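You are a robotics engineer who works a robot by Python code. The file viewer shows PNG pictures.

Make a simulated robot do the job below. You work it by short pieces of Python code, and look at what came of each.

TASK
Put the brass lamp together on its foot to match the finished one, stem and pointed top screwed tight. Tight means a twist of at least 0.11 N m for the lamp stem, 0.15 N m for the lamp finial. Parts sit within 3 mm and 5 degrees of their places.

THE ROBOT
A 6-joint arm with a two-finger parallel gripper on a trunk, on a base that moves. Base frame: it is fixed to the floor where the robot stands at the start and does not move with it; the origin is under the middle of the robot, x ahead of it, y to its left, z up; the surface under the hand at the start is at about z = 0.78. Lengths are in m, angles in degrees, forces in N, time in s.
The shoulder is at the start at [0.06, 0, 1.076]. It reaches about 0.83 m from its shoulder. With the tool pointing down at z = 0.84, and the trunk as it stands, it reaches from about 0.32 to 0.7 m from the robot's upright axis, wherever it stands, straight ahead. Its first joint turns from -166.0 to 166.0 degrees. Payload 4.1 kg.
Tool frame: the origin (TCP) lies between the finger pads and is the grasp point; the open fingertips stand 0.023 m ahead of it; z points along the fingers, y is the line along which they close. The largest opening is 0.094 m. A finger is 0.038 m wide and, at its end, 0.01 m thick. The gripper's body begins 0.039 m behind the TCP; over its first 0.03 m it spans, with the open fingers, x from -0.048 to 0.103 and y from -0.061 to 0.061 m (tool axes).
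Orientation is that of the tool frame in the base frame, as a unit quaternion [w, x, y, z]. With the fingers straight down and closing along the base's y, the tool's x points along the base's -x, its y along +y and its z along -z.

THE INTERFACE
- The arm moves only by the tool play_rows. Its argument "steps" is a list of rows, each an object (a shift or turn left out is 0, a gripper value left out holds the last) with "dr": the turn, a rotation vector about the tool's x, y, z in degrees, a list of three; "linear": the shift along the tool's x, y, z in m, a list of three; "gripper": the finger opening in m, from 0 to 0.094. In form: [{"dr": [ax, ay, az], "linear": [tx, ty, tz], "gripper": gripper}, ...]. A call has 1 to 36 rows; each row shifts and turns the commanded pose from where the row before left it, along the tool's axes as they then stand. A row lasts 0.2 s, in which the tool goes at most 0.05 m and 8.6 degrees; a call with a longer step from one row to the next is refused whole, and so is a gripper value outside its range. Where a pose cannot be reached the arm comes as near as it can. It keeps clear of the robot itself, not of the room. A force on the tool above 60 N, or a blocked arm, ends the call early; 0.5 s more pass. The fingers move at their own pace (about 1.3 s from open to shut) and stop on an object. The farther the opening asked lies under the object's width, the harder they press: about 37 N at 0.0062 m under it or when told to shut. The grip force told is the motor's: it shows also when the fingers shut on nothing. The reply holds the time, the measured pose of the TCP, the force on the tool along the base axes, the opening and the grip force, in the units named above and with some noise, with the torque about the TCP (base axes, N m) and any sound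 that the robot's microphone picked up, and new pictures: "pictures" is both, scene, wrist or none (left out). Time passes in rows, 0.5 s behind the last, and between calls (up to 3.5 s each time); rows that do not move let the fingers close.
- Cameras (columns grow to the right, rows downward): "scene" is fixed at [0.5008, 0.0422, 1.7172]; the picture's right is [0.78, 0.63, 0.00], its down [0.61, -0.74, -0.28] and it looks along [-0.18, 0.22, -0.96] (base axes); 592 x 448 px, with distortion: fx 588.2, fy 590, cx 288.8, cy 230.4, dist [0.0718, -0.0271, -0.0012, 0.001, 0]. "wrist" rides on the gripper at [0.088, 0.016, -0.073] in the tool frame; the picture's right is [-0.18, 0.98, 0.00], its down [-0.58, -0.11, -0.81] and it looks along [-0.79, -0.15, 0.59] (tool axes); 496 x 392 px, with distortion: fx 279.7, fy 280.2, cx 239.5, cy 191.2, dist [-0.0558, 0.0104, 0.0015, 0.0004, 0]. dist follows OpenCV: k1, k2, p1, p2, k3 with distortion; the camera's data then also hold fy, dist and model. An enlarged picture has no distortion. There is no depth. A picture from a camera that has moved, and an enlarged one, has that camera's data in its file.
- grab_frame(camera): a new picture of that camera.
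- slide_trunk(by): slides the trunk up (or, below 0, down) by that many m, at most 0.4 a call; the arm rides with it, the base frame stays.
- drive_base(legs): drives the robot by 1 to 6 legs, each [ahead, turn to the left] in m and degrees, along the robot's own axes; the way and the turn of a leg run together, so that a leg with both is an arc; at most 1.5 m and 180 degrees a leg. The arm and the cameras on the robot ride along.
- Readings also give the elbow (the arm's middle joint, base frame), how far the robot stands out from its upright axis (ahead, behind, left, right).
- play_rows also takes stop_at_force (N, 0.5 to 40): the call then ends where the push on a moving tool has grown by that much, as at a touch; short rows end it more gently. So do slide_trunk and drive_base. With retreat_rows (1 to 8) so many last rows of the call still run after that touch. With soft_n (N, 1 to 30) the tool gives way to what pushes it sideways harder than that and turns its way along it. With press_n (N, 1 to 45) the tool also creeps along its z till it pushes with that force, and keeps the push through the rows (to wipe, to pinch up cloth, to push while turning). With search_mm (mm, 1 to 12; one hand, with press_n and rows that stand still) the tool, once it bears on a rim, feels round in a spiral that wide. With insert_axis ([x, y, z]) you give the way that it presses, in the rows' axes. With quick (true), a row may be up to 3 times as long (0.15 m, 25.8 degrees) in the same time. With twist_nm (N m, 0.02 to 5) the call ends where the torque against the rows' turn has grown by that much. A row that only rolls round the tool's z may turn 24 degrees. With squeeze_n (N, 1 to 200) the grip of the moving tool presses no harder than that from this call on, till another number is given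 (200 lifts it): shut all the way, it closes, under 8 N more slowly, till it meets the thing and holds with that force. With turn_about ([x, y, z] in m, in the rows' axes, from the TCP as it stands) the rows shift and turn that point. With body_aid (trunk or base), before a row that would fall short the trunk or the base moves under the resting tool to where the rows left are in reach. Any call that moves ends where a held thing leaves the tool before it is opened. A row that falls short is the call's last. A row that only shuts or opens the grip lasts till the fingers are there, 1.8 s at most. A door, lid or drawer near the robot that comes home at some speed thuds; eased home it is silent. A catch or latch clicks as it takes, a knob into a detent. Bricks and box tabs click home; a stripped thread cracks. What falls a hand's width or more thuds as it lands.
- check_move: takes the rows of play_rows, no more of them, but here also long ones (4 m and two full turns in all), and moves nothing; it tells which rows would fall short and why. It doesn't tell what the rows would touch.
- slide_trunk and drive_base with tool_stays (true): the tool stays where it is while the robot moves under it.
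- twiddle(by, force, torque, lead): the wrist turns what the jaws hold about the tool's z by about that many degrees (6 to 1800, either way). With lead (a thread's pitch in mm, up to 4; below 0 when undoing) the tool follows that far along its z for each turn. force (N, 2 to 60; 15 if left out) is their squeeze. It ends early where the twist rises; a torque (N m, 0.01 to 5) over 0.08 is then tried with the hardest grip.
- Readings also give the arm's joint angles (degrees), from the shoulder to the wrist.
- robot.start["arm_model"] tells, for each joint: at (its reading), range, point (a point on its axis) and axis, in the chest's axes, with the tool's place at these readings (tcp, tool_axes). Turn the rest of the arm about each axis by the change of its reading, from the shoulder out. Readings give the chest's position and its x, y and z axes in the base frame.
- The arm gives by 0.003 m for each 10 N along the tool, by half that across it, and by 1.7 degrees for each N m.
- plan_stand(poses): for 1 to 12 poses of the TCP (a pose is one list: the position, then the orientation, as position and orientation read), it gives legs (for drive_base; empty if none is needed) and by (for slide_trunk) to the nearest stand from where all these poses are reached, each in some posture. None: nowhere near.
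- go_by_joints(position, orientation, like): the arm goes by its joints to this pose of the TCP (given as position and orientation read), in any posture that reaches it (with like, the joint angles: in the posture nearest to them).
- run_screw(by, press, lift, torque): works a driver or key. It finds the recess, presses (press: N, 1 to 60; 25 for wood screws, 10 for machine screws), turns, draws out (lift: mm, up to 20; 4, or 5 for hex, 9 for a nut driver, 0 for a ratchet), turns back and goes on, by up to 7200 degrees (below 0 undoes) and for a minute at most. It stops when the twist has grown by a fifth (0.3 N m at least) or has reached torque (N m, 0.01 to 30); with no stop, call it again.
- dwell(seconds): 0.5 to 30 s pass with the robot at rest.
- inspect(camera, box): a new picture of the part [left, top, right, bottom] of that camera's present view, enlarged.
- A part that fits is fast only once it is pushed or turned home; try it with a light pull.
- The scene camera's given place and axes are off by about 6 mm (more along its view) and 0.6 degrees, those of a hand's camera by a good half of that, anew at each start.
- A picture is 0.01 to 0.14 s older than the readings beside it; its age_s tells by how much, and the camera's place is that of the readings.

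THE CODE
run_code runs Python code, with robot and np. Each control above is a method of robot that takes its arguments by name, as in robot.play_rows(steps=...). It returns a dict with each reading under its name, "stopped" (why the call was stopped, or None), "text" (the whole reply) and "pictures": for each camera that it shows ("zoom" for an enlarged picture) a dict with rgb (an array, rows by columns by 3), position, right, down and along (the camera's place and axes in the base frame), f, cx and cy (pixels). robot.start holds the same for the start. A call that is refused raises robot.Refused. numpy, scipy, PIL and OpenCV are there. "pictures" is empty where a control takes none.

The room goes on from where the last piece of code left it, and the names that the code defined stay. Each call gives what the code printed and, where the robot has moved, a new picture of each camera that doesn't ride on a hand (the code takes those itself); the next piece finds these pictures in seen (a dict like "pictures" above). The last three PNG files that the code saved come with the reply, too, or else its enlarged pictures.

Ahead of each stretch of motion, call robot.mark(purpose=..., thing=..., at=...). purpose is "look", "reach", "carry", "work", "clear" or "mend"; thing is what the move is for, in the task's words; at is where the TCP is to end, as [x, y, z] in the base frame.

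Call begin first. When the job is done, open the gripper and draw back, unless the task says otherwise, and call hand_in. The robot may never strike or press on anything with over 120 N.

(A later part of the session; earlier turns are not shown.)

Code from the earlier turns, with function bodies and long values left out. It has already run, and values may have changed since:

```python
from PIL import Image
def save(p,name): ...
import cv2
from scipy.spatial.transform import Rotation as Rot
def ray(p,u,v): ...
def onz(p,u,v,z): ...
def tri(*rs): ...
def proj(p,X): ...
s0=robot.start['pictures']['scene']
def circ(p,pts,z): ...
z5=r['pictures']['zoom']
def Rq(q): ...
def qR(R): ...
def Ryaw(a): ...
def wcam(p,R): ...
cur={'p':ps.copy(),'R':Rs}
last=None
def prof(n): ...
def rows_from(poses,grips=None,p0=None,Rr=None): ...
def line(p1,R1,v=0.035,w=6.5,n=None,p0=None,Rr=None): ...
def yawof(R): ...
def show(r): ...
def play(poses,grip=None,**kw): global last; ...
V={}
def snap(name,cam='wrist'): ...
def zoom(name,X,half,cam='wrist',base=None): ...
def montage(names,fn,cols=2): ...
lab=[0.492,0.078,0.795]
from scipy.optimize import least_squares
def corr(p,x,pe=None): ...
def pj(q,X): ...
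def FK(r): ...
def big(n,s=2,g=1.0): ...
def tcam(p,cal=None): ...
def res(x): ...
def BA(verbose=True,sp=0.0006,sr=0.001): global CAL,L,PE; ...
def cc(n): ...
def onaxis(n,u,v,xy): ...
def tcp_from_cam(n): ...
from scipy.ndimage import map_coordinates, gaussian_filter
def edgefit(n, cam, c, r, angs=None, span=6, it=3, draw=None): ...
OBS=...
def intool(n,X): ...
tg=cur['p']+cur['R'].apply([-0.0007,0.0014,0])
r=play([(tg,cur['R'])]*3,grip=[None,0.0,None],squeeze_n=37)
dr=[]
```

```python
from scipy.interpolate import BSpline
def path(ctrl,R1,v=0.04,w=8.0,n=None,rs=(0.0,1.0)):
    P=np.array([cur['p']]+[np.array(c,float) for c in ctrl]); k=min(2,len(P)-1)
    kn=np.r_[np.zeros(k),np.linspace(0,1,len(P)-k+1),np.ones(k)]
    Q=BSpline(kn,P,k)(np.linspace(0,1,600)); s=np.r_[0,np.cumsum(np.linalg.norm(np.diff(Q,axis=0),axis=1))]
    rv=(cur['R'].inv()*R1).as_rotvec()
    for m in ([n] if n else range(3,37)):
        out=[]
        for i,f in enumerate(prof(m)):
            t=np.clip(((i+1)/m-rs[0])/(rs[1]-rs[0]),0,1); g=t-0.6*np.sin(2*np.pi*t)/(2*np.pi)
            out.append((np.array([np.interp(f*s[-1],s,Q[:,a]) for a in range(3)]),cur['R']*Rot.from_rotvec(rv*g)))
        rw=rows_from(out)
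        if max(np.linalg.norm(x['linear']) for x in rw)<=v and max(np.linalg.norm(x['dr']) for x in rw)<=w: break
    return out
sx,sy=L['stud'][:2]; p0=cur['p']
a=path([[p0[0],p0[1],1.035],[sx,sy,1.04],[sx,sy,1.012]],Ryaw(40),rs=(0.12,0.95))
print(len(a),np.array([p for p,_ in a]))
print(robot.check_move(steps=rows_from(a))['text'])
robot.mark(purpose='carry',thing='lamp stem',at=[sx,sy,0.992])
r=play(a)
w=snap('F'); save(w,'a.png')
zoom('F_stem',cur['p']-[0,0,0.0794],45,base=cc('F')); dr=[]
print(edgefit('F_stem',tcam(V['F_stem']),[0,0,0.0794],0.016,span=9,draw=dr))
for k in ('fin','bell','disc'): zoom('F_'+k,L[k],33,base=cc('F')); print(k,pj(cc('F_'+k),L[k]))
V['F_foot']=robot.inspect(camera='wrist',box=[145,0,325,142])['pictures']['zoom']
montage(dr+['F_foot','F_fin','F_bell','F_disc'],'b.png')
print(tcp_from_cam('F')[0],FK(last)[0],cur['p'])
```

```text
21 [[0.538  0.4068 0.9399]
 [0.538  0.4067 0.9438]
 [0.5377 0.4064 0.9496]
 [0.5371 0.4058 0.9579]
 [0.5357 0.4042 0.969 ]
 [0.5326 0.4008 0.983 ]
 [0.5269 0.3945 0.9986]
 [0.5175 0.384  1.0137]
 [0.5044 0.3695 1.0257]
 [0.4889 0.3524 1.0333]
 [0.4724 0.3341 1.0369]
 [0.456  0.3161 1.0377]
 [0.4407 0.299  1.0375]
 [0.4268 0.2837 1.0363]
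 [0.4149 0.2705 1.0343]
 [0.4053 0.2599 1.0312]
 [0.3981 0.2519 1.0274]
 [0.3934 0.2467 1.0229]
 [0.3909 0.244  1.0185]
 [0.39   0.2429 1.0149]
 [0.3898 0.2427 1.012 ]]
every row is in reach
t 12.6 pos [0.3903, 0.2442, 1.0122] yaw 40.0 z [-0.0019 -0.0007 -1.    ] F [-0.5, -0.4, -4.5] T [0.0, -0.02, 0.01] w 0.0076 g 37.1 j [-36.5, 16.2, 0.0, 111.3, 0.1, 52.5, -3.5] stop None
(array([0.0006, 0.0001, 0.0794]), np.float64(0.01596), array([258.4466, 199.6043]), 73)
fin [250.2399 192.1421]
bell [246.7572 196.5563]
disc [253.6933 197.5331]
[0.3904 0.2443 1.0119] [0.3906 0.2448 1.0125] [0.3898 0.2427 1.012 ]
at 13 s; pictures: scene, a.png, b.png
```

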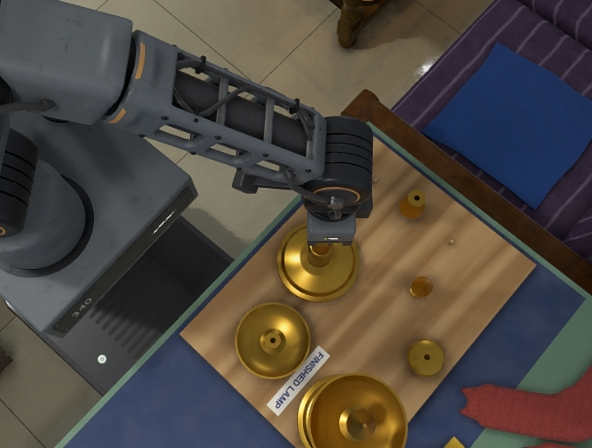

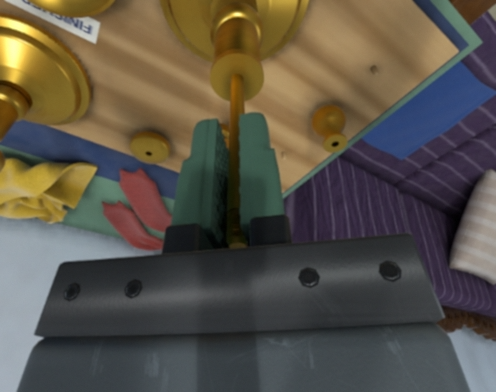

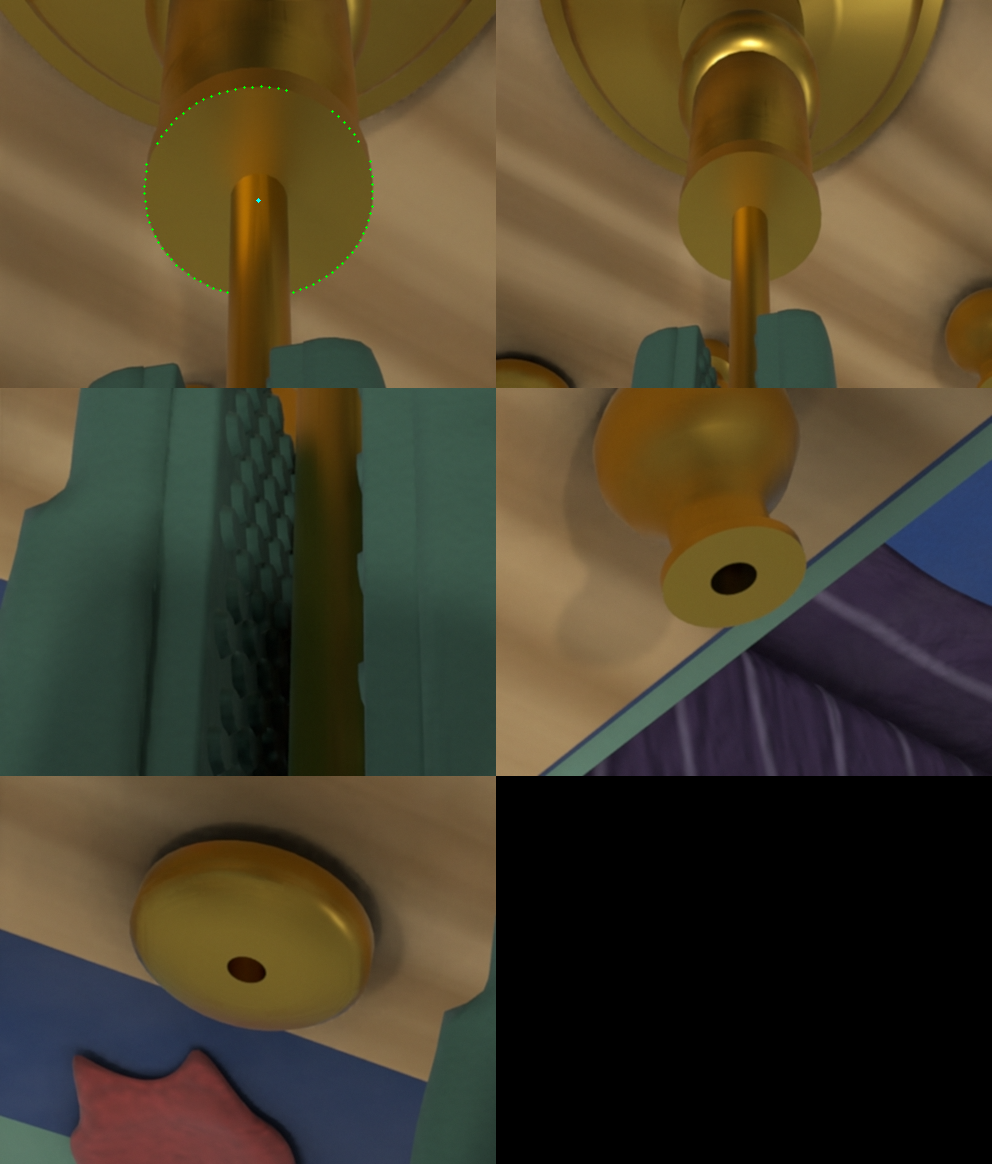

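```python
OBS+=[('F_bell','bell',237.5,190.5),('F_disc','disc',246.5,193.5)]
zoom('F_lab',L['l2'],33,base=cc('F')); print([pj(cc('F_lab'),L[k]) for k in('l1','l2')])
V['F_c3']=robot.inspect(camera='wrist',box=[412,15,495,81])['pictures']['zoom']
V['F_footL']=robot.inspect(camera='wrist',box=[150,0,238,70])['pictures']['zoom']
V['F_footR']=robot.inspect(camera='wrist',box=[232,0,320,70])['pictures']['zoom']
zoom('SF',[sx,sy,0.85],38,cam='scene',base=corr(s0,CAL))
montage(['F_lab','F_c3','F_footL','F_footR'],'a.png'); save(V['SF'],'b.png')
```

```text
[array([280.2631,  82.6696]), array([255.1801, 198.1314])]
at 13 s; pictures: a.png, b.png
```

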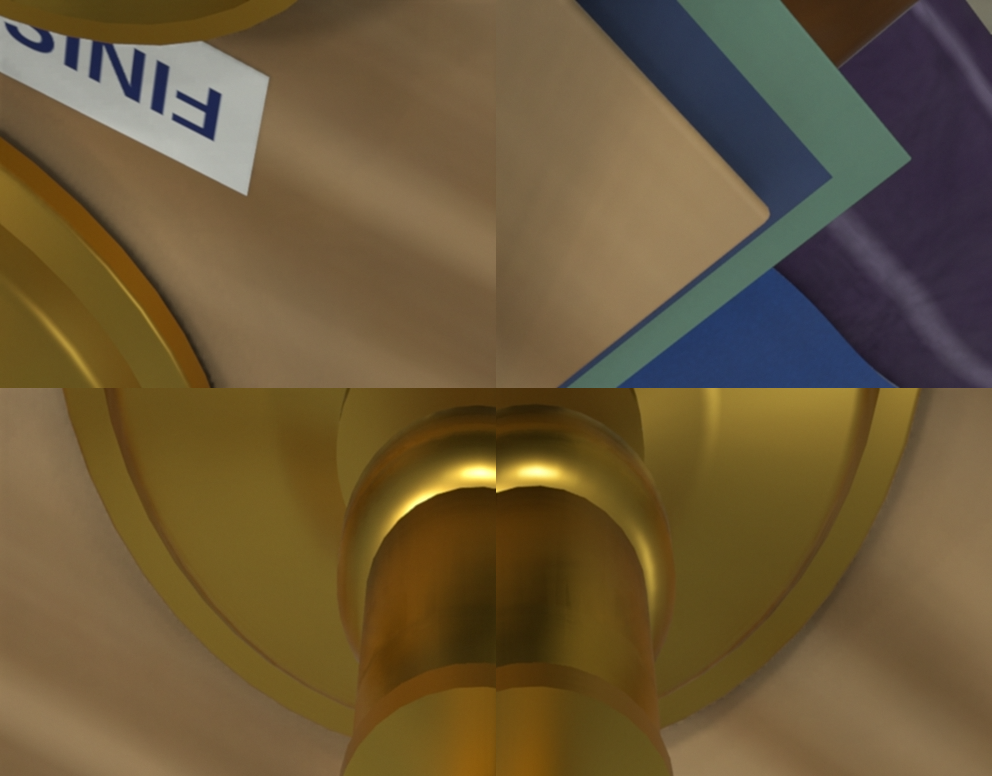

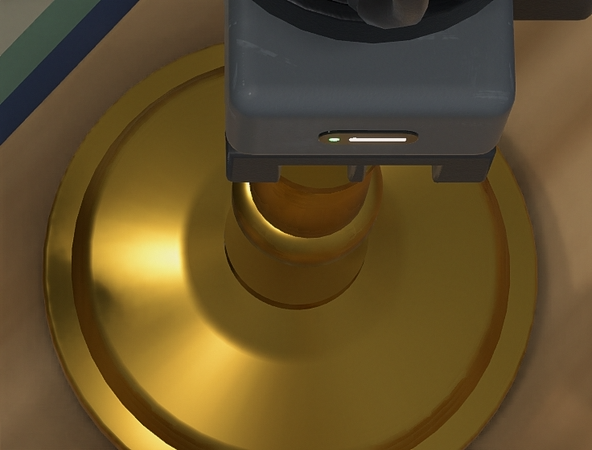

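```python
OBS+=[('F_lab','l1',269,77),('F_lab','l2',247.3,195.5)]
BA()
dr=[]
for n,an in (('F_foot',np.r_[np.arange(-40,10,2),np.arange(65,130,2)]),('S_stud',np.arange(0,200,4)),('B_stud',None),('wz4',None)):
    for z in (0.795,0.80): print(n,edgefit(n,cc(n),np.r_[L['stud'][:2],z],0.0675,angs=an,span=7,draw=dr if z==0.795 else None))
montage(dr,'a.png')
def toworld(n,X):
    c=cc(n); t=tcam(V[n]); A=np.array([c[k] for k in('right','down','along')]); B=np.array([t[k] for k in('right','down','along')])
    return c['position']+A.T@(B@(np.array(X)-t['position']))
print(edgefit('F_stem',tcam(V['F_stem']),[0,0,0.0794],0.016,span=9))
print('stud in tool',intool('F',L['stud']),'base in world',toworld('F',[0.0006,0.0001,0.1475]),'tcp',toworld('F',[0,0,0]))
print(circ(cc('SF'),[(232,195),(250,236),(305,264),(365,236),(382,190)],0.877))
```

```text
cost 40.880848077603076 n 75
cal [-0.0017  0.0041 -0.0138  0.0124 -0.006  -0.0126  0.0006 -0.0044 -0.0009
  0.0053  0.0061  0.0034] 
 sd [0.0025 0.003  0.0024 0.0032 0.0027 0.0022 0.0003 0.0005 0.001  0.0016
 0.0019 0.0014] [0.0185 0.048  0.0229]
bell [0.452  0.4115 0.8453] [0.0006 0.0006 0.0012]
bowl [0.4174 0.0969 0.8053] [0.0007 0.0008 0.0011]
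c1 [0.2961 0.011  0.7887] [0.001  0.0011 0.0012]
c2 [0.6638 0.4662 0.7885] [0.0009 0.0008 0.0012]
disc [0.6139 0.229  0.8091] [0.0006 0.0006 0.0011]
fin [0.543  0.3061 0.8639] [0.0005 0.0005 0.0009]
l1 [0.4761 0.1385 0.7895] [0.0006 0.0006 0.0011]
l2 [0.5    0.1375 0.7896] [0.0006 0.0006 0.0011]
l3 [0.4953 0.0173 0.7893] [0.0008 0.001  0.0012]
l4 [0.4714 0.0185 0.7893] [0.0008 0.001  0.0012]
rod [0.537  0.4064 0.9646] [0.0005 0.0005 0.0008]
stem [0.537  0.4064 0.8578] [0.0005 0.0005 0.0009]
stud [0.3903 0.242  0.8496] [0.0006 0.0005 0.001 ]
[('wz1', 'l1', [-2.2, 0.0])]
[array([-0.0003, -0.0008, -0.0004]), array([-0.0002,  0.0005,  0.0004]), array([ 0.0002,  0.0002, -0.0006]), array([ 0.0001, -0.0001,  0.0001]), array([0.0002, 0.0003, 0.0005])]
F_foot (array([0.391 , 0.2426, 0.795 ]), np.float64(0.06821), array([245.6629,  -8.1921]), 50)
F_foot (array([0.3896, 0.2419, 0.8   ]), np.float64(0.06703), array([245.6902,  -8.3055]), 50)
S_stud (array([0.3899, 0.2422, 0.795 ]), np.float64(0.06825), array([289.1257, 271.2936]), 38)
S_stud (array([0.3905, 0.2412, 0.8   ]), np.float64(0.06783), array([289.1808, 271.0912]), 41)
B_stud (array([0.3898, 0.241 , 0.795 ]), np.float64(0.06846), array([225.2024, -10.2429]), 28)
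B_stud (array([0.3898, 0.2431, 0.8   ]), np.float64(0.06763), array([225.0869, -10.6396]), 28)
wz4 (array([0.3901, 0.2416, 0.795 ]), np.float64(0.06838), array([370.438 , -49.4666]), 32)
wz4 (array([0.3891, 0.2423, 0.8   ]), np.float64(0.06747), array([370.5171, -49.261 ]), 32)
(array([0.0004, 0.    , 0.0794]), np.float64(0.01592), array([258.4288, 199.622 ]), 73)
stud in tool [ 0.0014 -0.0025  0.1627] base in world [0.3893 0.2445 0.8648] tcp [0.3902 0.2448 1.0123]
(array([0.3901, 0.2432, 0.877 ]), np.float64(0.0189), 0.00017)
at 13 s; pictures: a.png
```

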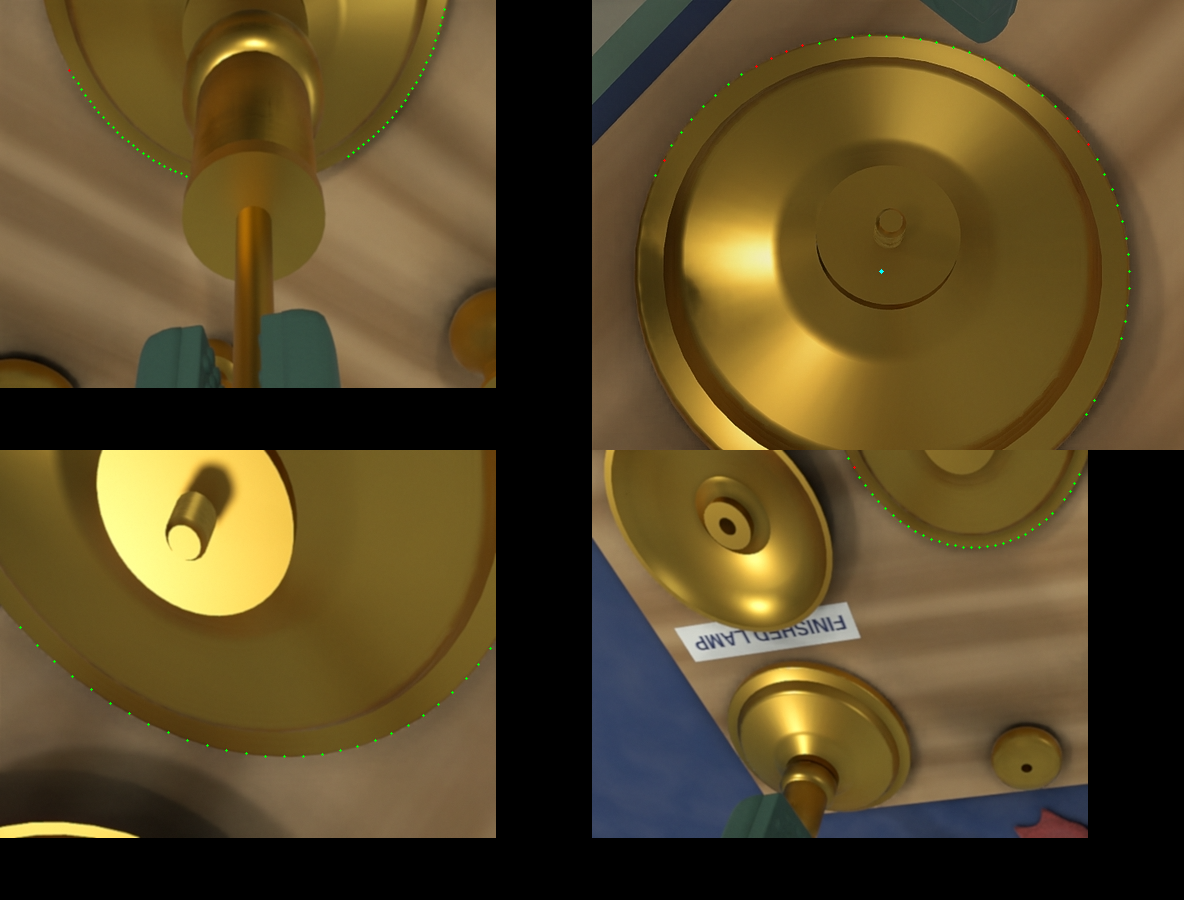

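```python
def where(n=None):
    n=n or 'tmp'; snap(n); a=tcp_from_cam(n)[0]; b=FK(last)[0]; c=np.array(last['position']); m=(a+b+c)/3
    print('cam',a,'fk',b,'read',c,'mean',m,'cmd',cur['p']); return m
r=play(path([[0.3905,0.2414,1.007],[0.3905,0.2414,0.9995]],cur['R'],n=4))
where('G')
V['G_foot']=robot.inspect(camera='wrist',box=[145,0,325,142])['pictures']['zoom']
e=edgefit('G_foot',cc('G_foot'),np.r_[L['stud'][:2],0.797],0.0677,angs=np.r_[np.arange(-40,10,2),np.arange(65,130,2)],span=7); print(e)
print('base',toworld('G',[0.0005,0,0.1475]),'tcp',toworld('G',[0,0,0]))
```

```text
t 13.7 pos [0.3911, 0.2426, 0.9988] yaw 39.9 z [-0.0007  0.0019 -1.    ] F [-1.4, 0.2, -3.5] T [0.0, -0.01, -0.01] w 0.0076 g 36.8 j [-36.2, 17.3, 0.0, 112.3, 0.1, 50.4, -3.8] stop None
cam [0.3899 0.2429 1.0002] fk [0.3909 0.2424 0.9996] read [0.3911 0.2426 0.9988] mean [0.3906 0.2426 0.9995] cmd [0.3905 0.2414 0.9995]
(array([0.3898, 0.243 , 0.797 ]), np.float64(0.06784), array([252.0672,   9.5158]), 52)
base [0.389  0.2427 0.8527] tcp [0.3899 0.2429 1.0002]
at 14 s; pictures: scene, 087_zoom.png
```

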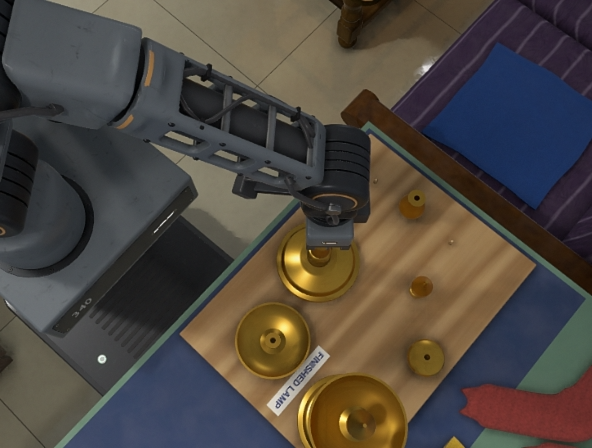

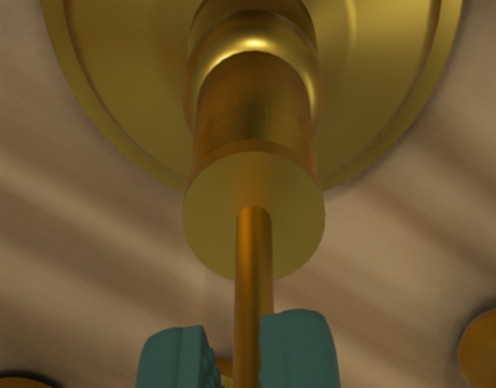

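```python
def down(xy,z1,step=0.002):
    z0=cur['p'][2]; n=int(np.ceil(abs(z0-z1)/step))
    return [(np.r_[xy[0],xy[1],z0+(z1-z0)*(i+1)/n],cur['R']) for i in range(n)]
r=play(down([0.391,0.2415],0.981,0.0015),stop_at_force=4); print(r['text'])
where('H')
V['H_foot']=robot.inspect(camera='wrist',box=[145,0,325,142])['pictures']['zoom']
e=edgefit('H_foot',cc('H_foot'),np.r_[L['stud'][:2],0.797],0.0677,angs=np.r_[np.arange(-40,10,2),np.arange(65,130,2)],span=7); print(e)
print(edgefit('H_foot',tcam(V['H_foot']),[0,0,0.0794],0.016,span=9))
print('base',toworld('H',[0.0005,0,0.1475]),'tcp',toworld('H',[0,0,0]))
```

```text
t 16.0 pos [0.3906, 0.2422, 0.9887] yaw 39.9 z [ 0.0012  0.0026 -1.    ] F [-0.9, -1.0, -2.9] T [0.02, -0.06, 0.01] w 0.0076 g 37.3 j [-36.2, 18.3, 0.0, 113.0, 0.0, 48.6, -3.8] stop stopped in row 9: the force on the tool changed by as much as was asked; the commanded pose now lies on the row's line, as far along as the tool got
clock: 16.0
position: [0.3906, 0.2422, 0.9887]
orientation: [0.001, -0.341, 0.94, 0.001]
wrist_force: [-0.9, -1.0, -2.9]
ft_torque: [0.02, -0.06, 0.01]
width: 0.0076
grasp_force: 37.3
joint angles: [-36.2, 18.3, 0.0, 113.0, 0.0, 48.6, -3.8]
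elbow: [0.1675, 0.0759, 1.362]
joints allow a turn about the tool's z of: [170.0, -160.0]
trunk travel left (down, up): [-0.506, 0.084]
robot x, y, heading: [-0.0022, -0.001, 0.1]
stands out: [0.447, 0.255, 0.297, 0.268]
chest position: [0.0001, 0.0001, 1.0761]
chest axes: [[1.0, 0.0, 0.0], [0.0, 1.0, -0.0001], [0.0, 0.0001, 1.0]]
stopped in row 9: the force on the tool changed by as much as was asked; the commanded pose now lies on the row's line, as far along as the tool got
cam [0.3905 0.2415 0.9894] fk [0.3907 0.2419 0.989 ] read [0.3906 0.2422 0.9887] mean [0.3906 0.2419 0.989 ] cmd [0.3906 0.2422 0.9887]
(array([0.3911, 0.242 , 0.797 ]), np.float64(0.06782), array([252.9657,  22.6039]), 51)
(array([ 0.0003, -0.    ,  0.0794]), np.float64(0.01592), array([253.3802, 222.5065]), 82)
base [0.3903 0.2415 0.8419] tcp [0.3905 0.2415 0.9894]
at 16 s; pictures: scene, 091_zoom.png
```

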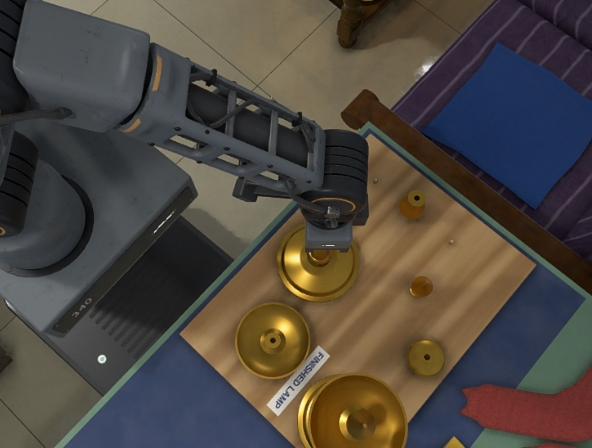

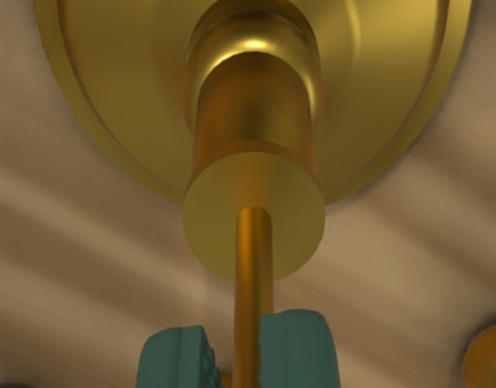

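```python
for z in (0.833,0.835,0.837): print(edgefit('B_stud',cc('B_stud'),np.r_[L['stud'][:2],z],0.0195,angs=np.arange(150,400,4),span=9))
robot.mark(purpose='work',thing='lamp stem',at=[0.3905,0.242,0.984])
def sync(r):
    global last; last=r; cur['p'],cur['R']=np.array(r['position']),Rq(r['orientation']); show(r)
r=robot.play_rows(steps=[{'dr':[0,0,a]} for a in (4,12,18,20,20,20,20,20,14,7)],press_n=3,twist_nm=0.15); sync(r); print(r['text'])
where('I')
V['I_foot']=robot.inspect(camera='wrist',box=[145,0,325,142])['pictures']['zoom']
def footfit(n):
    y=yawof(cur['R']); return edgefit(n,cc(n),np.r_[L['stud'][:2],0.797],0.0677,angs=y+np.r_[np.arange(-80,-30,2),np.arange(25,90,2)],span=7)
print(footfit('I_foot')); print(edgefit('I_foot',tcam(V['I_foot']),[0,0,0.0794],0.016,span=9))
print('base',toworld('I',[0.0005,0,0.1475]),'tcp',toworld('I',[0,0,0]))
montage(['I','I_foot'],'a.png')
```

```text
(array([0.39  , 0.2409, 0.833 ]), np.float64(0.01926), array([195.9172,  62.5165]), 55)
(array([0.39  , 0.2417, 0.835 ]), np.float64(0.01915), array([195.9099,  62.5384]), 55)
(array([0.39  , 0.2426, 0.837 ]), np.float64(0.01904), array([195.9101,  62.5304]), 55)
t 18.5 pos [0.3915, 0.2438, 0.9885] yaw -115.3 z [-0.0006 -0.0028 -1.    ] F [1.5, 1.8, -2.5] T [0.0, 0.03, 0.06] w 0.0076 g 36.9 j [-36.3, 18.5, 0.0, 112.8, -0.1, 48.7, 151.6] stop None
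clock: 18.5
position: [0.3915, 0.2438, 0.9885]
orientation: [0.001, 0.845, 0.535, -0.001]
wrist_force: [1.5, 1.8, -2.5]
ft_torque: [0.0, 0.03, 0.06]
width: 0.0076
grasp_force: 36.9
joint angles: [-36.3, 18.5, 0.0, 112.8, -0.1, 48.7, 151.6]
elbow: [0.1695, 0.0767, 1.3627]
joints allow a turn about the tool's z of: [20.0, -320.0]
trunk travel left (down, up): [-0.506, 0.084]
robot x, y, heading: [-0.0022, -0.001, 0.1]
stands out: [0.469, 0.255, 0.343, 0.268]
chest position: [0.0004, 0.0004, 1.0761]
chest axes: [[1.0, -0.0001, -0.0003], [0.0001, 1.0, -0.0004], [0.0003, 0.0004, 1.0]]
cam [0.3903 0.2419 0.988 ] fk [0.3913 0.2429 0.9884] read [0.3915 0.2438 0.9885] mean [0.391  0.2429 0.9883] cmd [0.3915 0.2438 0.9885]
(array([0.3905, 0.2424, 0.797 ]), np.float64(0.0679), array([253.1172,  22.034 ]), 53)
(array([0.0003, 0.    , 0.0794]), np.float64(0.01599), array([253.5329, 222.5751]), 82)
base [0.3906 0.2425 0.8405] tcp [0.3903 0.2419 0.988 ]
at 18 s; pictures: scene, a.png
```

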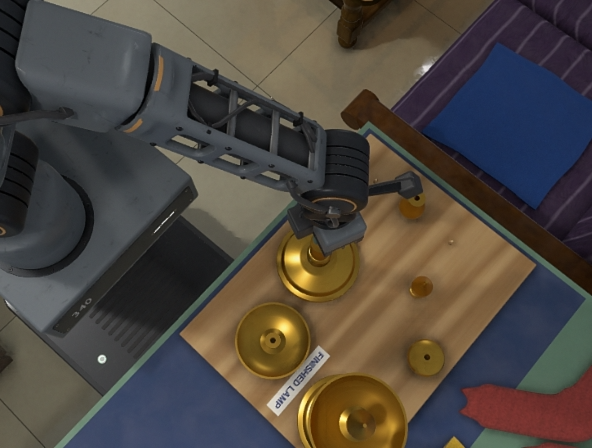

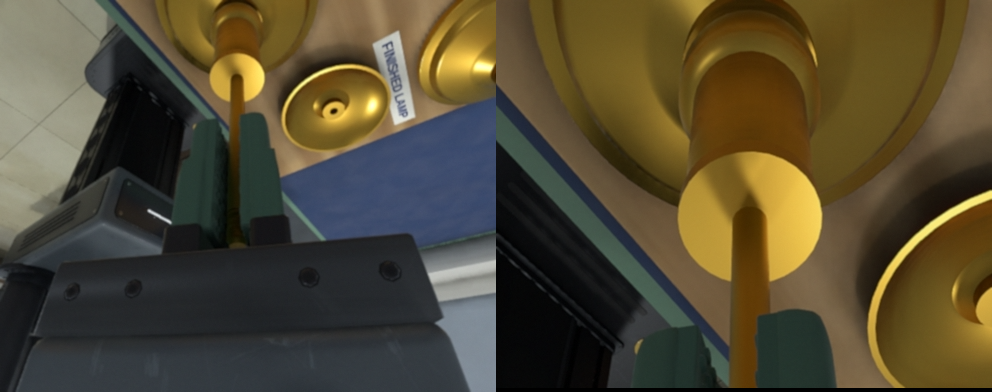

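```python
zoom('I_bowl',L['bowl'],52,base=cc('I')); zoom('I_lab',lab,55,base=cc('I')); zoom('I_hub',L['bowl'],33,base=cc('I'))
montage(['I_bowl','I_lab','I_hub'],'b.png')
r=robot.twiddle(by=1800,force=25,torque=0.19,lead=1.25); sync(r); print(r['text'])
where('J')
V['J_foot']=robot.inspect(camera='wrist',box=[145,0,325,142])['pictures']['zoom']
print(footfit('J_foot')); print(edgefit('J_foot',tcam(V['J_foot']),[0,0,0.0794],0.016,span=9))
montage(['J','J_foot'],'a.png')
```

```text
t 85.3 pos [0.3911, 0.2423, 0.9821] yaw -5.4 z [-0.002   0.0001 -1.    ] F [0.6, -0.1, 0.3] T [-0.05, 0.01, -0.02] w 0.0149 g 0.0 j [-36.2, 19.3, 0.0, 113.0, 0.1, 47.8, 41.6] stop None
clock: 85.3
position: [0.3911, 0.2423, 0.9821]
orientation: [-0.001, 0.047, 0.999, 0.0]
wrist_force: [0.6, -0.1, 0.3]
mean force: [-0.21, -0.42, 0.35]
ft_torque: [-0.05, 0.01, -0.02]
width: 0.0149
grasp_force: 0.0
joint angles: [-36.2, 19.3, 0.0, 113.0, 0.1, 47.8, 41.6]
elbow: [0.1713, 0.0816, 1.3595]
trunk travel left (down, up): [-0.506, 0.084]
robot x, y, heading: [-0.0022, -0.001, 0.1]
stands out: [0.449, 0.255, 0.298, 0.268]
chest position: [0.0001, 0.0001, 1.0762]
chest axes: [[1.0, 0.0, 0.0], [0.0, 1.0, -0.0001], [0.0, 0.0001, 1.0]]
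fingers rolled: 1330.0
strokes: 10
cam [0.3903 0.2416 0.9815] fk [0.3913 0.2426 0.982 ] read [0.3911 0.2423 0.9821] mean [0.3909 0.2422 0.9818] cmd [0.3911 0.2423 0.9821]
(array([0.3888, 0.2418, 0.797 ]), np.float64(0.06792), array([252.2599,  28.7751]), 54)
(array([-0.0001, -0.0003,  0.0794]), np.float64(0.01614), array([252.2689, 224.4421]), 81)
at 85 s; pictures: scene, b.png, a.png
```

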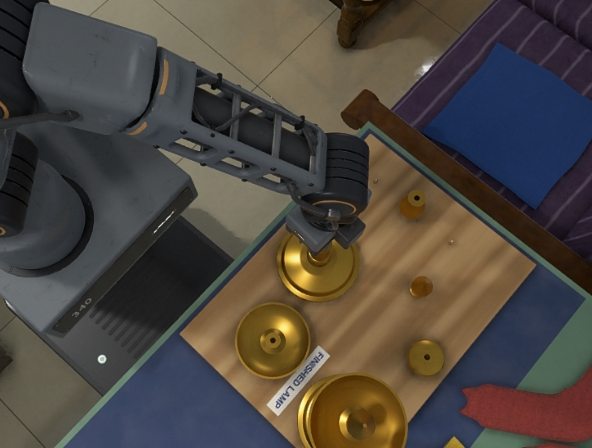

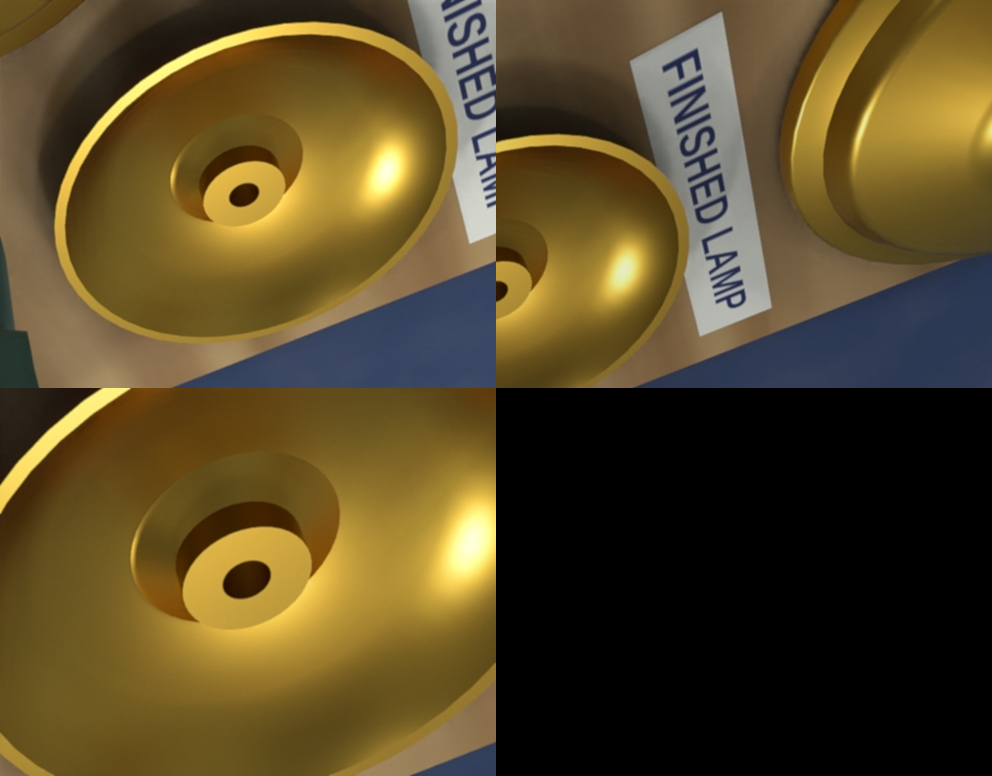

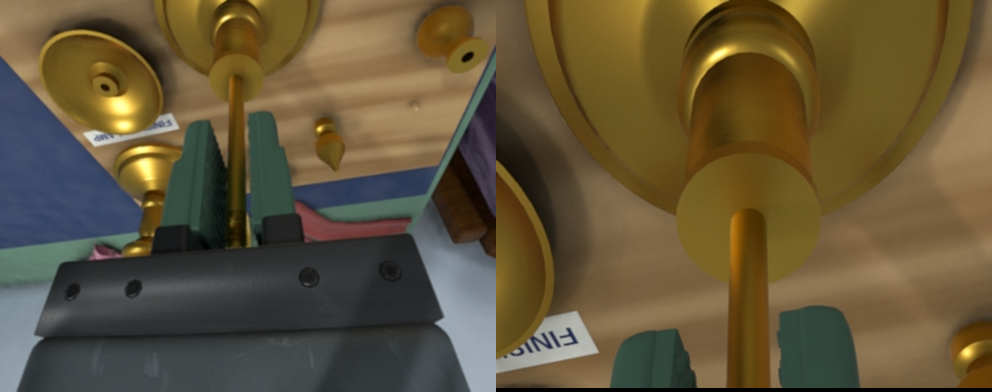

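```python
print({k:v for k,v in r.items() if k not in('text','pictures')})
for k in ('fin','bell','bowl'): zoom('J_'+k,L[k]-[0,0,0.025 if k!='bowl' else 0],42 if k!='bowl' else 60,base=cc('J'))
montage(['J_fin','J_bell','J_bowl'],'b.png')
r=robot.twiddle(by=720,force=25,torque=0.19,lead=1.25); sync(r); print(r['text'])
where('K')
V['K_foot']=robot.inspect(camera='wrist',box=[145,0,325,142])['pictures']['zoom']
print(footfit('K_foot')); print(edgefit('K_foot',tcam(V['K_foot']),[0,0,0.0794],0.016,span=9))
montage(['K','K_foot'],'a.png')
```

```text
{'stopped': None, 'clock': 85.3, 'position': [0.3911, 0.2423, 0.9821], 'orientation': [-0.001, 0.047, 0.999, 0.0], 'wrist_force': [0.6, -0.1, 0.3], 'mean force': [-0.21, -0.42, 0.35], 'ft_torque': [-0.05, 0.01, -0.02], 'width': 0.0149, 'grasp_force': 0.0, 'joint angles': [-36.2, 19.3, 0.0, 113.0, 0.1, 47.8, 41.6], 'elbow': [0.1713, 0.0816, 1.3595], 'trunk travel left (down, up)': [-0.506, 0.084], 'robot x, y, heading': [-0.0022, -0.001, 0.1], 'stands out': [0.449, 0.255, 0.298, 0.268], 'chest position': [0.0001, 0.0001, 1.0762], 'chest axes': [[1.0, 0.0, 0.0], [0.0, 1.0, -0.0001], [0.0, 0.0001, 1.0]], 'fingers rolled': 1330.0, 'strokes': 10}
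t 102.6 pos [0.391, 0.2426, 0.9804] yaw 41.6 z [-0.0042 -0.0059 -1.    ] F [1.3, -0.1, 0.6] T [0.01, 0.01, -0.02] w 0.0147 g 0.1 j [-36.3, 19.5, 0.0, 113.0, 0.0, 47.8, -5.3] stop it turns too hard, or the strokes slip, at about 0.14 N m
clock: 102.6
position: [0.391, 0.2426, 0.9804]
orientation: [-0.003, -0.355, 0.935, -0.002]
wrist_force: [1.3, -0.1, 0.6]
mean force: [0.17, -0.19, 0.11]
ft_torque: [0.01, 0.01, -0.02]
width: 0.0147
grasp_force: 0.1
joint angles: [-36.3, 19.5, 0.0, 113.0, 0.0, 47.8, -5.3]
elbow: [0.1732, 0.0822, 1.3573]
trunk travel left (down, up): [-0.506, 0.084]
robot x, y, heading: [-0.0022, -0.001, 0.1]
stands out: [0.448, 0.255, 0.299, 0.268]
chest position: [0.0001, 0.0001, 1.0762]
chest axes: [[1.0, 0.0001, 0.0], [-0.0001, 1.0, -0.0001], [0.0, 0.0001, 1.0]]
fingers rolled: 110.0
strokes: 4
stopped: it turns too hard, or the strokes slip, at about 0.14 N m
cam [0.3905 0.2423 0.9801] fk [0.3907 0.2428 0.9805] read [0.391  0.2426 0.9804] mean [0.3907 0.2426 0.9803] cmd [0.391  0.2426 0.9804]
(array([0.3904, 0.2415, 0.797 ]), np.float64(0.06749), array([252.5845,  34.4869]), 55)
(array([-0.0012, -0.0005,  0.0794]), np.float64(0.01627), array([252.4836, 229.0822]), 82)
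at 103 s; pictures: scene, b.png, a.png
```

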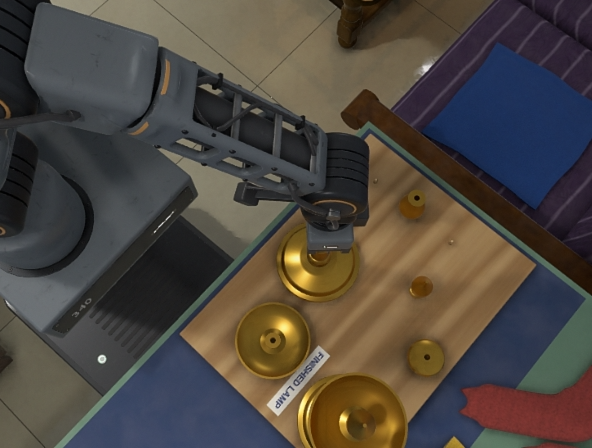

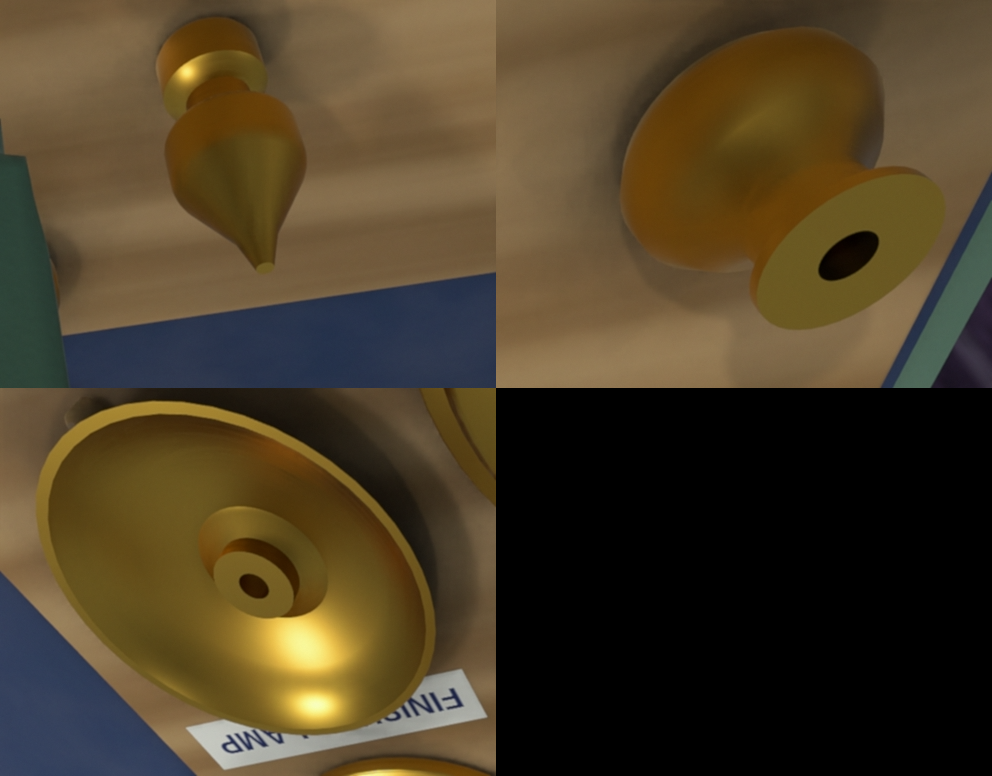

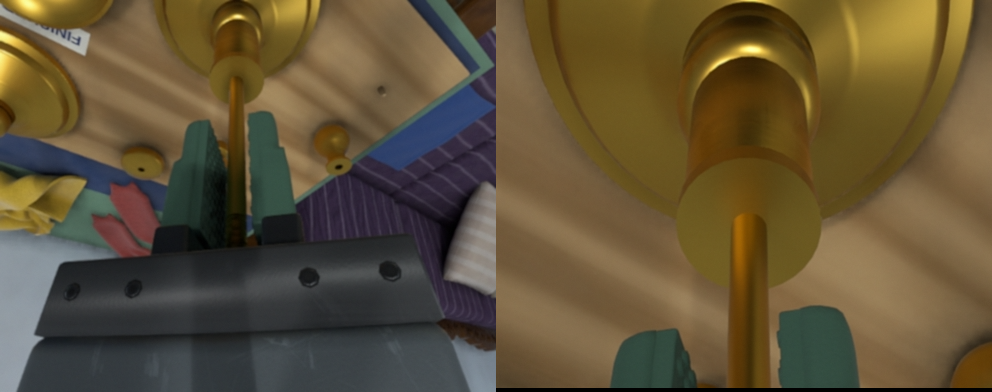

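```python
OBS+=[('I_hub','bowl',246.7,191.7),('I_lab','l1',134,61),('I_lab','l2',226,11.5),('I_lab','l3',275.5,308),('I_lab','l4',204,336),
('J_fin','fin',264.7,267.7),('J_bell','bell',353,256),('J_bowl','bowl',254,198),('J_bowl','l1',461.5,281.5),('J_bowl','l2',487,328.5),('J_bowl','l3',224,381.5),('J_bowl','l4',186,340)]
BA()
t=tcam(V['K'])
print('rail edge',[onz(t,u,v,-0.039) for u,v in((60,263),(238,247),(412,235))])
def ony(p,u,v,y):
    o,d=ray(p,u,v); return o+d*(y-o[1])/d[1]
def onx(p,u,v,x):
    o,d=ray(p,u,v); return o+d*(x-o[0])/d[0]
print([onx(t,u,v,0.02) for u,v in((35,335),(442,317),(40,340),(440,325),(18,390),(468,390))])
sc=corr(s0,CAL); n=np.array([np.sin(np.radians(39.6)),-np.cos(np.radians(39.6)),0])
print('wrist side',[(onz(sc,u,v,z)-[0.06,0,0])@n for u,v,z in((385,125,1.298),(380,135,1.298),(385,28,1.33),(200,92,1.33),(200,50,1.38))])
print('finished',circ(corr(z5,CAL),[(81,310),(308,84),(535,310),(148,150),(470,150)],1.005))
def overlay(n,xy,prof_,s=2,cam=None):
    a=big(n,s); c=cam or cc(n)
    for r_,z in prof_:
        U=np.array([pj(c,np.array([xy[0]+r_*np.cos(t),xy[1]+r_*np.sin(t),z])) for t in np.linspace(0,2*np.pi,73)])
        for u in (U+.5)*s-.5: cv2.circle(a,(int(round(u[0])),int(round(u[1]))),1,(0,255,255),-1)
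    return a
zb=0.7893
pr=[(0.016,zb),(0.026,zb+.005),(0.0283,zb+.010),(0.026,zb+.015),(0.016,zb+.02)]
zoom('K_disc',L['disc'],33,base=cc('K'))
montage([overlay(n,L['disc'],pr,1) for n in('F_disc','C_disc','K_disc')]+['K_disc'],'a.png')
```

```text
cost 54.57170987591019 n 99
cal [-0.0026  0.0046 -0.0139  0.0129 -0.0051 -0.0123  0.0006 -0.0046 -0.0009
  0.0043  0.0063  0.0037] 
 sd [0.0024 0.0029 0.002  0.0031 0.0026 0.002  0.0002 0.0005 0.0007 0.0014
 0.0017 0.0013] [0.0185 0.0479 0.0229]
bell [0.4521 0.4113 0.8454] [0.0005 0.0005 0.001 ]
bowl [0.4174 0.0968 0.805 ] [0.0005 0.0006 0.001 ]
c1 [0.2961 0.0109 0.7885] [0.0008 0.0009 0.0011]
c2 [0.6641 0.4661 0.7883] [0.0009 0.0007 0.0011]
disc [0.6141 0.2289 0.809 ] [0.0006 0.0006 0.001 ]
fin [0.5432 0.3059 0.8634] [0.0004 0.0004 0.0008]
l1 [0.4763 0.1383 0.7893] [0.0005 0.0005 0.001 ]
l2 [0.5002 0.1372 0.7893] [0.0005 0.0005 0.001 ]
l3 [0.4952 0.0171 0.7892] [0.0007 0.0008 0.0011]
l4 [0.4713 0.0183 0.7891] [0.0006 0.0008 0.0011]
rod [0.5371 0.4064 0.9642] [0.0005 0.0005 0.0008]
stem [0.5371 0.4063 0.8575] [0.0005 0.0005 0.0009]
stud [0.3903 0.2419 0.8493] [0.0004 0.0005 0.0009]
[('wz1', 'l1', [-2.3, 0.2])]
[array([0.0005, 0.0001, 0.0004]), array([-0.0005, -0.0009, -0.0006]), array([-0.0004,  0.0002,  0.0004]), array([ 0.0001,  0.0003, -0.0008]), array([-0.0002,  0.    ,  0.0001]), array([ 0.0001, -0.0001, -0.    ]), array([0.0003, 0.0004, 0.0004])]
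rail edge [array([ 0.0244, -0.0486, -0.039 ]), array([ 0.0256,  0.0051, -0.039 ]), array([ 0.0235,  0.0482, -0.039 ])]
[array([ 0.02  , -0.0525, -0.0577]), array([ 0.02  ,  0.0493, -0.0574]), array([ 0.02  , -0.0503, -0.0589]), array([ 0.02  ,  0.0483, -0.059 ]), array([ 0.02  , -0.0517, -0.0702]), array([ 0.02  ,  0.049 , -0.0708])]
wrist side [np.float64(0.03657073849195752), np.float64(0.045369930574674415), np.float64(-0.030155985088414813), np.float64(0.0261372135647671), np.float64(0.023371369905066414)]
finished (array([0.5741, 0.0745, 1.005 ]), np.float64(0.0581), 0.00068)
at 103 s; pictures: a.png
```

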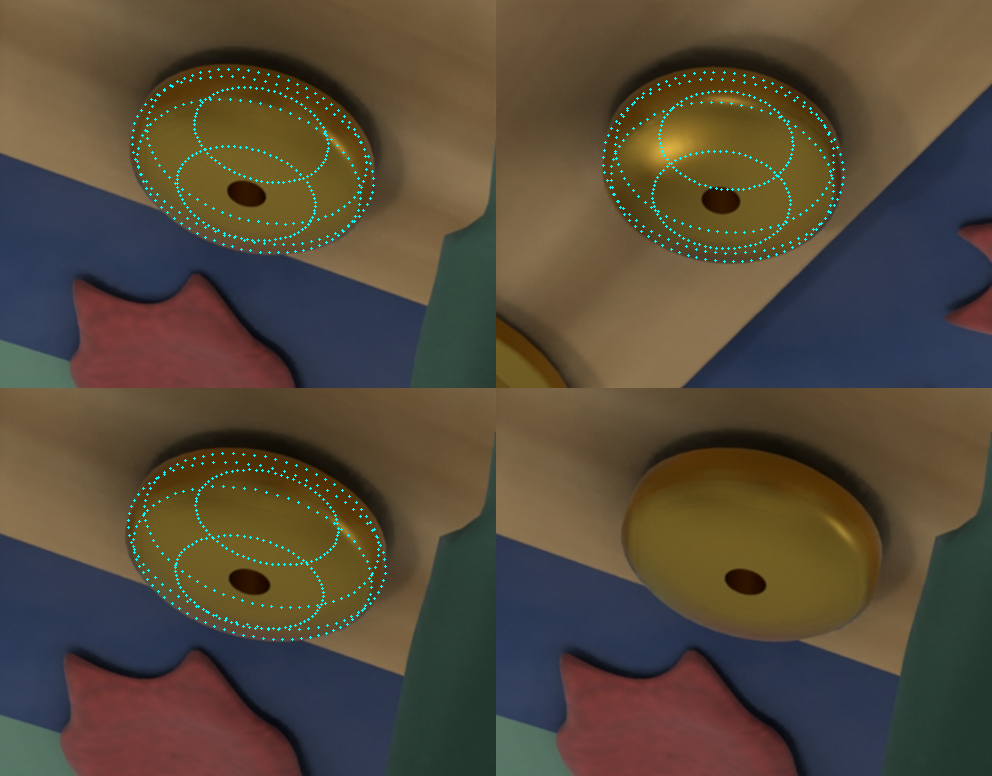

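```python
pF,RF=tcp_from_cam('F')
for u,v in ((227,180),(250,180),(347,180),(435,182),(487,182),(497,148),(226,150),(517,100),(224,10)):
    o,d=ray(cc('SF'),u,v); o=RF.inv().apply(o-pF); d=RF.inv().apply(d); print((u,v),o+d*(-0.049-o[1])/d[1])
zoom('SK',cur['p']+[0,0,0.07],70,cam='scene',base=sc); Image.fromarray(big('SK',2,0.7)).save('a.png')
dx,dy=L['disc'][:2]; p0=cur['p']
a=path([[p0[0],p0[1],1.06],[0.5,0.238,1.05],[dx,dy,0.97],[dx,dy,0.89],[dx,dy,0.8155]],Ryaw(25),rs=(0.2,0.8),v=0.045)
print(len(a),np.array([p for p,_ in a]))
print(robot.check_move(steps=rows_from(a))['text'])
```

```text
(227, 180) [ 0.027 -0.049 -0.049]
(250, 180) [ 0.0224 -0.049  -0.0491]
(347, 180) [ 0.0031 -0.049  -0.0492]
(435, 182) [-0.0145 -0.049  -0.0478]
(487, 182) [-0.0248 -0.049  -0.0479]
(497, 148) [-0.0242 -0.049  -0.0725]
(226, 150) [ 0.0278 -0.049  -0.0708]
(517, 100) [-0.0245 -0.049  -0.1046]
(224, 10) [ 0.0308 -0.049  -0.1572]
18 [[0.3911 0.2426 0.9858]
 [0.3914 0.2426 0.9934]
 [0.3926 0.2425 1.0055]
 [0.3967 0.2424 1.023 ]
 [0.4092 0.2418 1.0441]
 [0.4378 0.2406 1.0553]
 [0.4747 0.2389 1.0499]
 [0.5138 0.2366 1.0355]
 [0.552  0.2338 1.0135]
 [0.5862 0.2311 0.9859]
 [0.6099 0.2292 0.9518]
 [0.6141 0.2289 0.9149]
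 [0.6141 0.2289 0.8834]
 [0.6141 0.2289 0.8587]
 [0.6141 0.2289 0.8406]
 [0.6141 0.2289 0.8285]
 [0.6141 0.2289 0.8209]
 [0.6141 0.2289 0.8155]]
every row is in reach
at 103 s; pictures: scene, a.png
```

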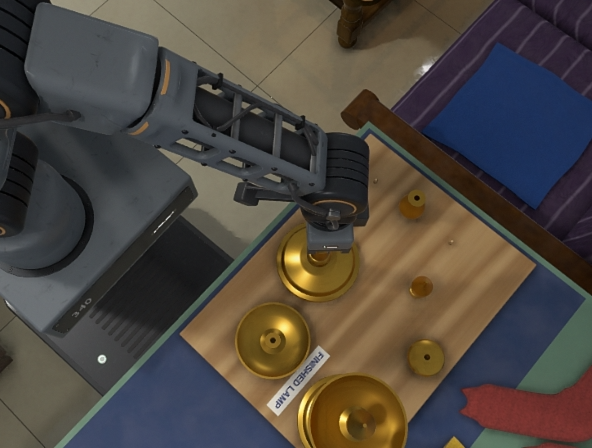

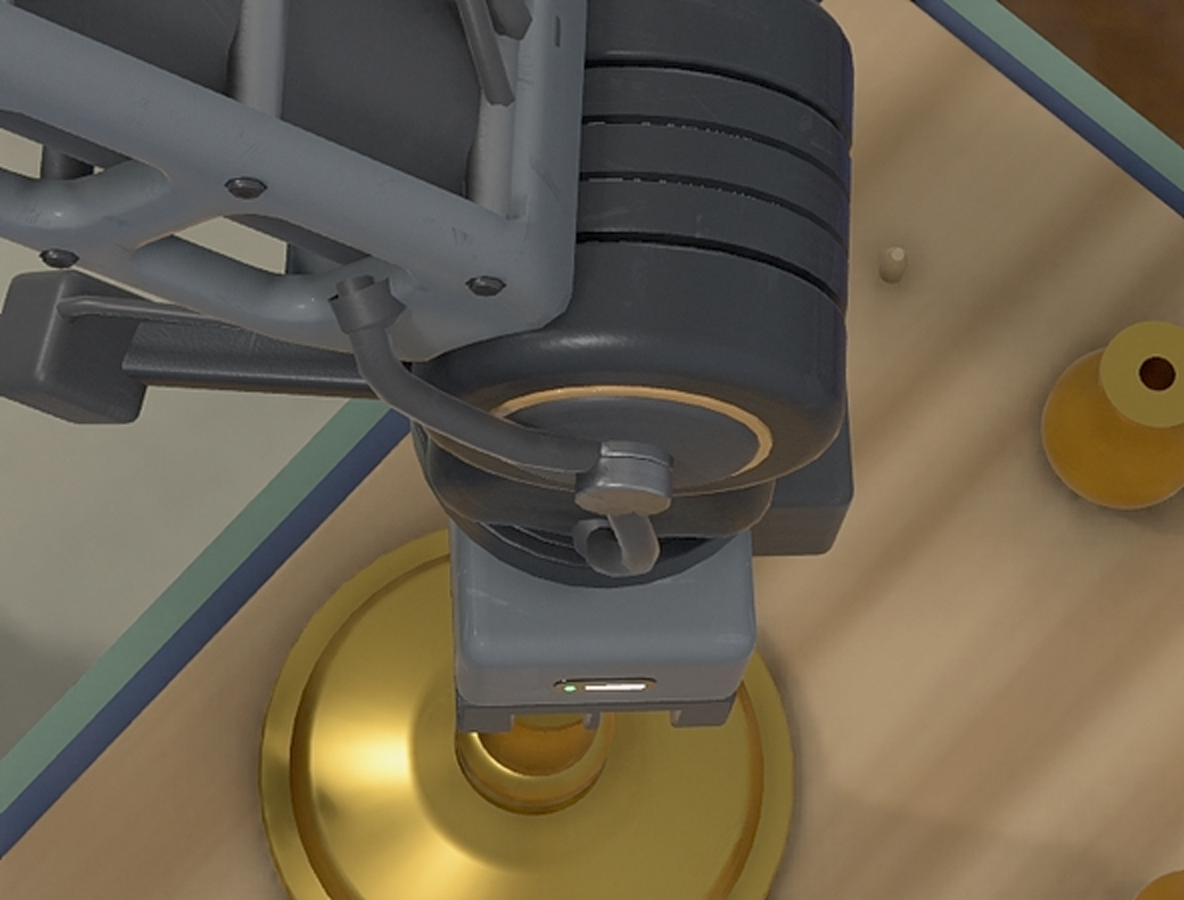

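```python
Rg=Ryaw(30); tg=np.array([dx,dy,0.815])-Rg.apply([0.007,0,0]); p0=cur['p']
a=path([[p0[0],p0[1],1.06],[0.5,0.238,1.05],[tg[0],tg[1],0.97],[tg[0],tg[1],0.89],tg],Rg,rs=(0.2,0.8),v=0.04)
robot.mark(purpose='reach',thing='lamp disc',at=tg.tolist())
r=play(a,grip=0.078)
where('L')
zoom('L_disc',L['disc'],70,base=cc('L'))
dr=[]
e=edgefit('L_disc',cc('L_disc'),L['disc'],0.0046,span=9,draw=dr); print(e, intool('L',e[0]))
montage(['L']+dr,'a.png')
```

```text
t 107.2 pos [0.6203, 0.2338, 0.8145] yaw 30.1 z [ 0.0023  0.0068 -1.    ] F [-0.1, 0.0, -0.2] T [-0.01, -0.02, -0.01] w 0.0776 g 0.2 j [-22.5, 70.1, 0.0, 53.4, 0.4, 56.2, -7.9] stop None
cam [0.6206 0.2326 0.8158] fk [0.6211 0.2334 0.8157] read [0.6203 0.2338 0.8145] mean [0.6207 0.2333 0.8153] cmd [0.6202 0.2324 0.815 ]
(array([0.6155, 0.2288, 0.809 ]), np.float64(0.00456), array([245.3207, 202.2898]), 90) [ 0.0063 -0.0008  0.0068]
at 107 s; pictures: scene, a.png
```

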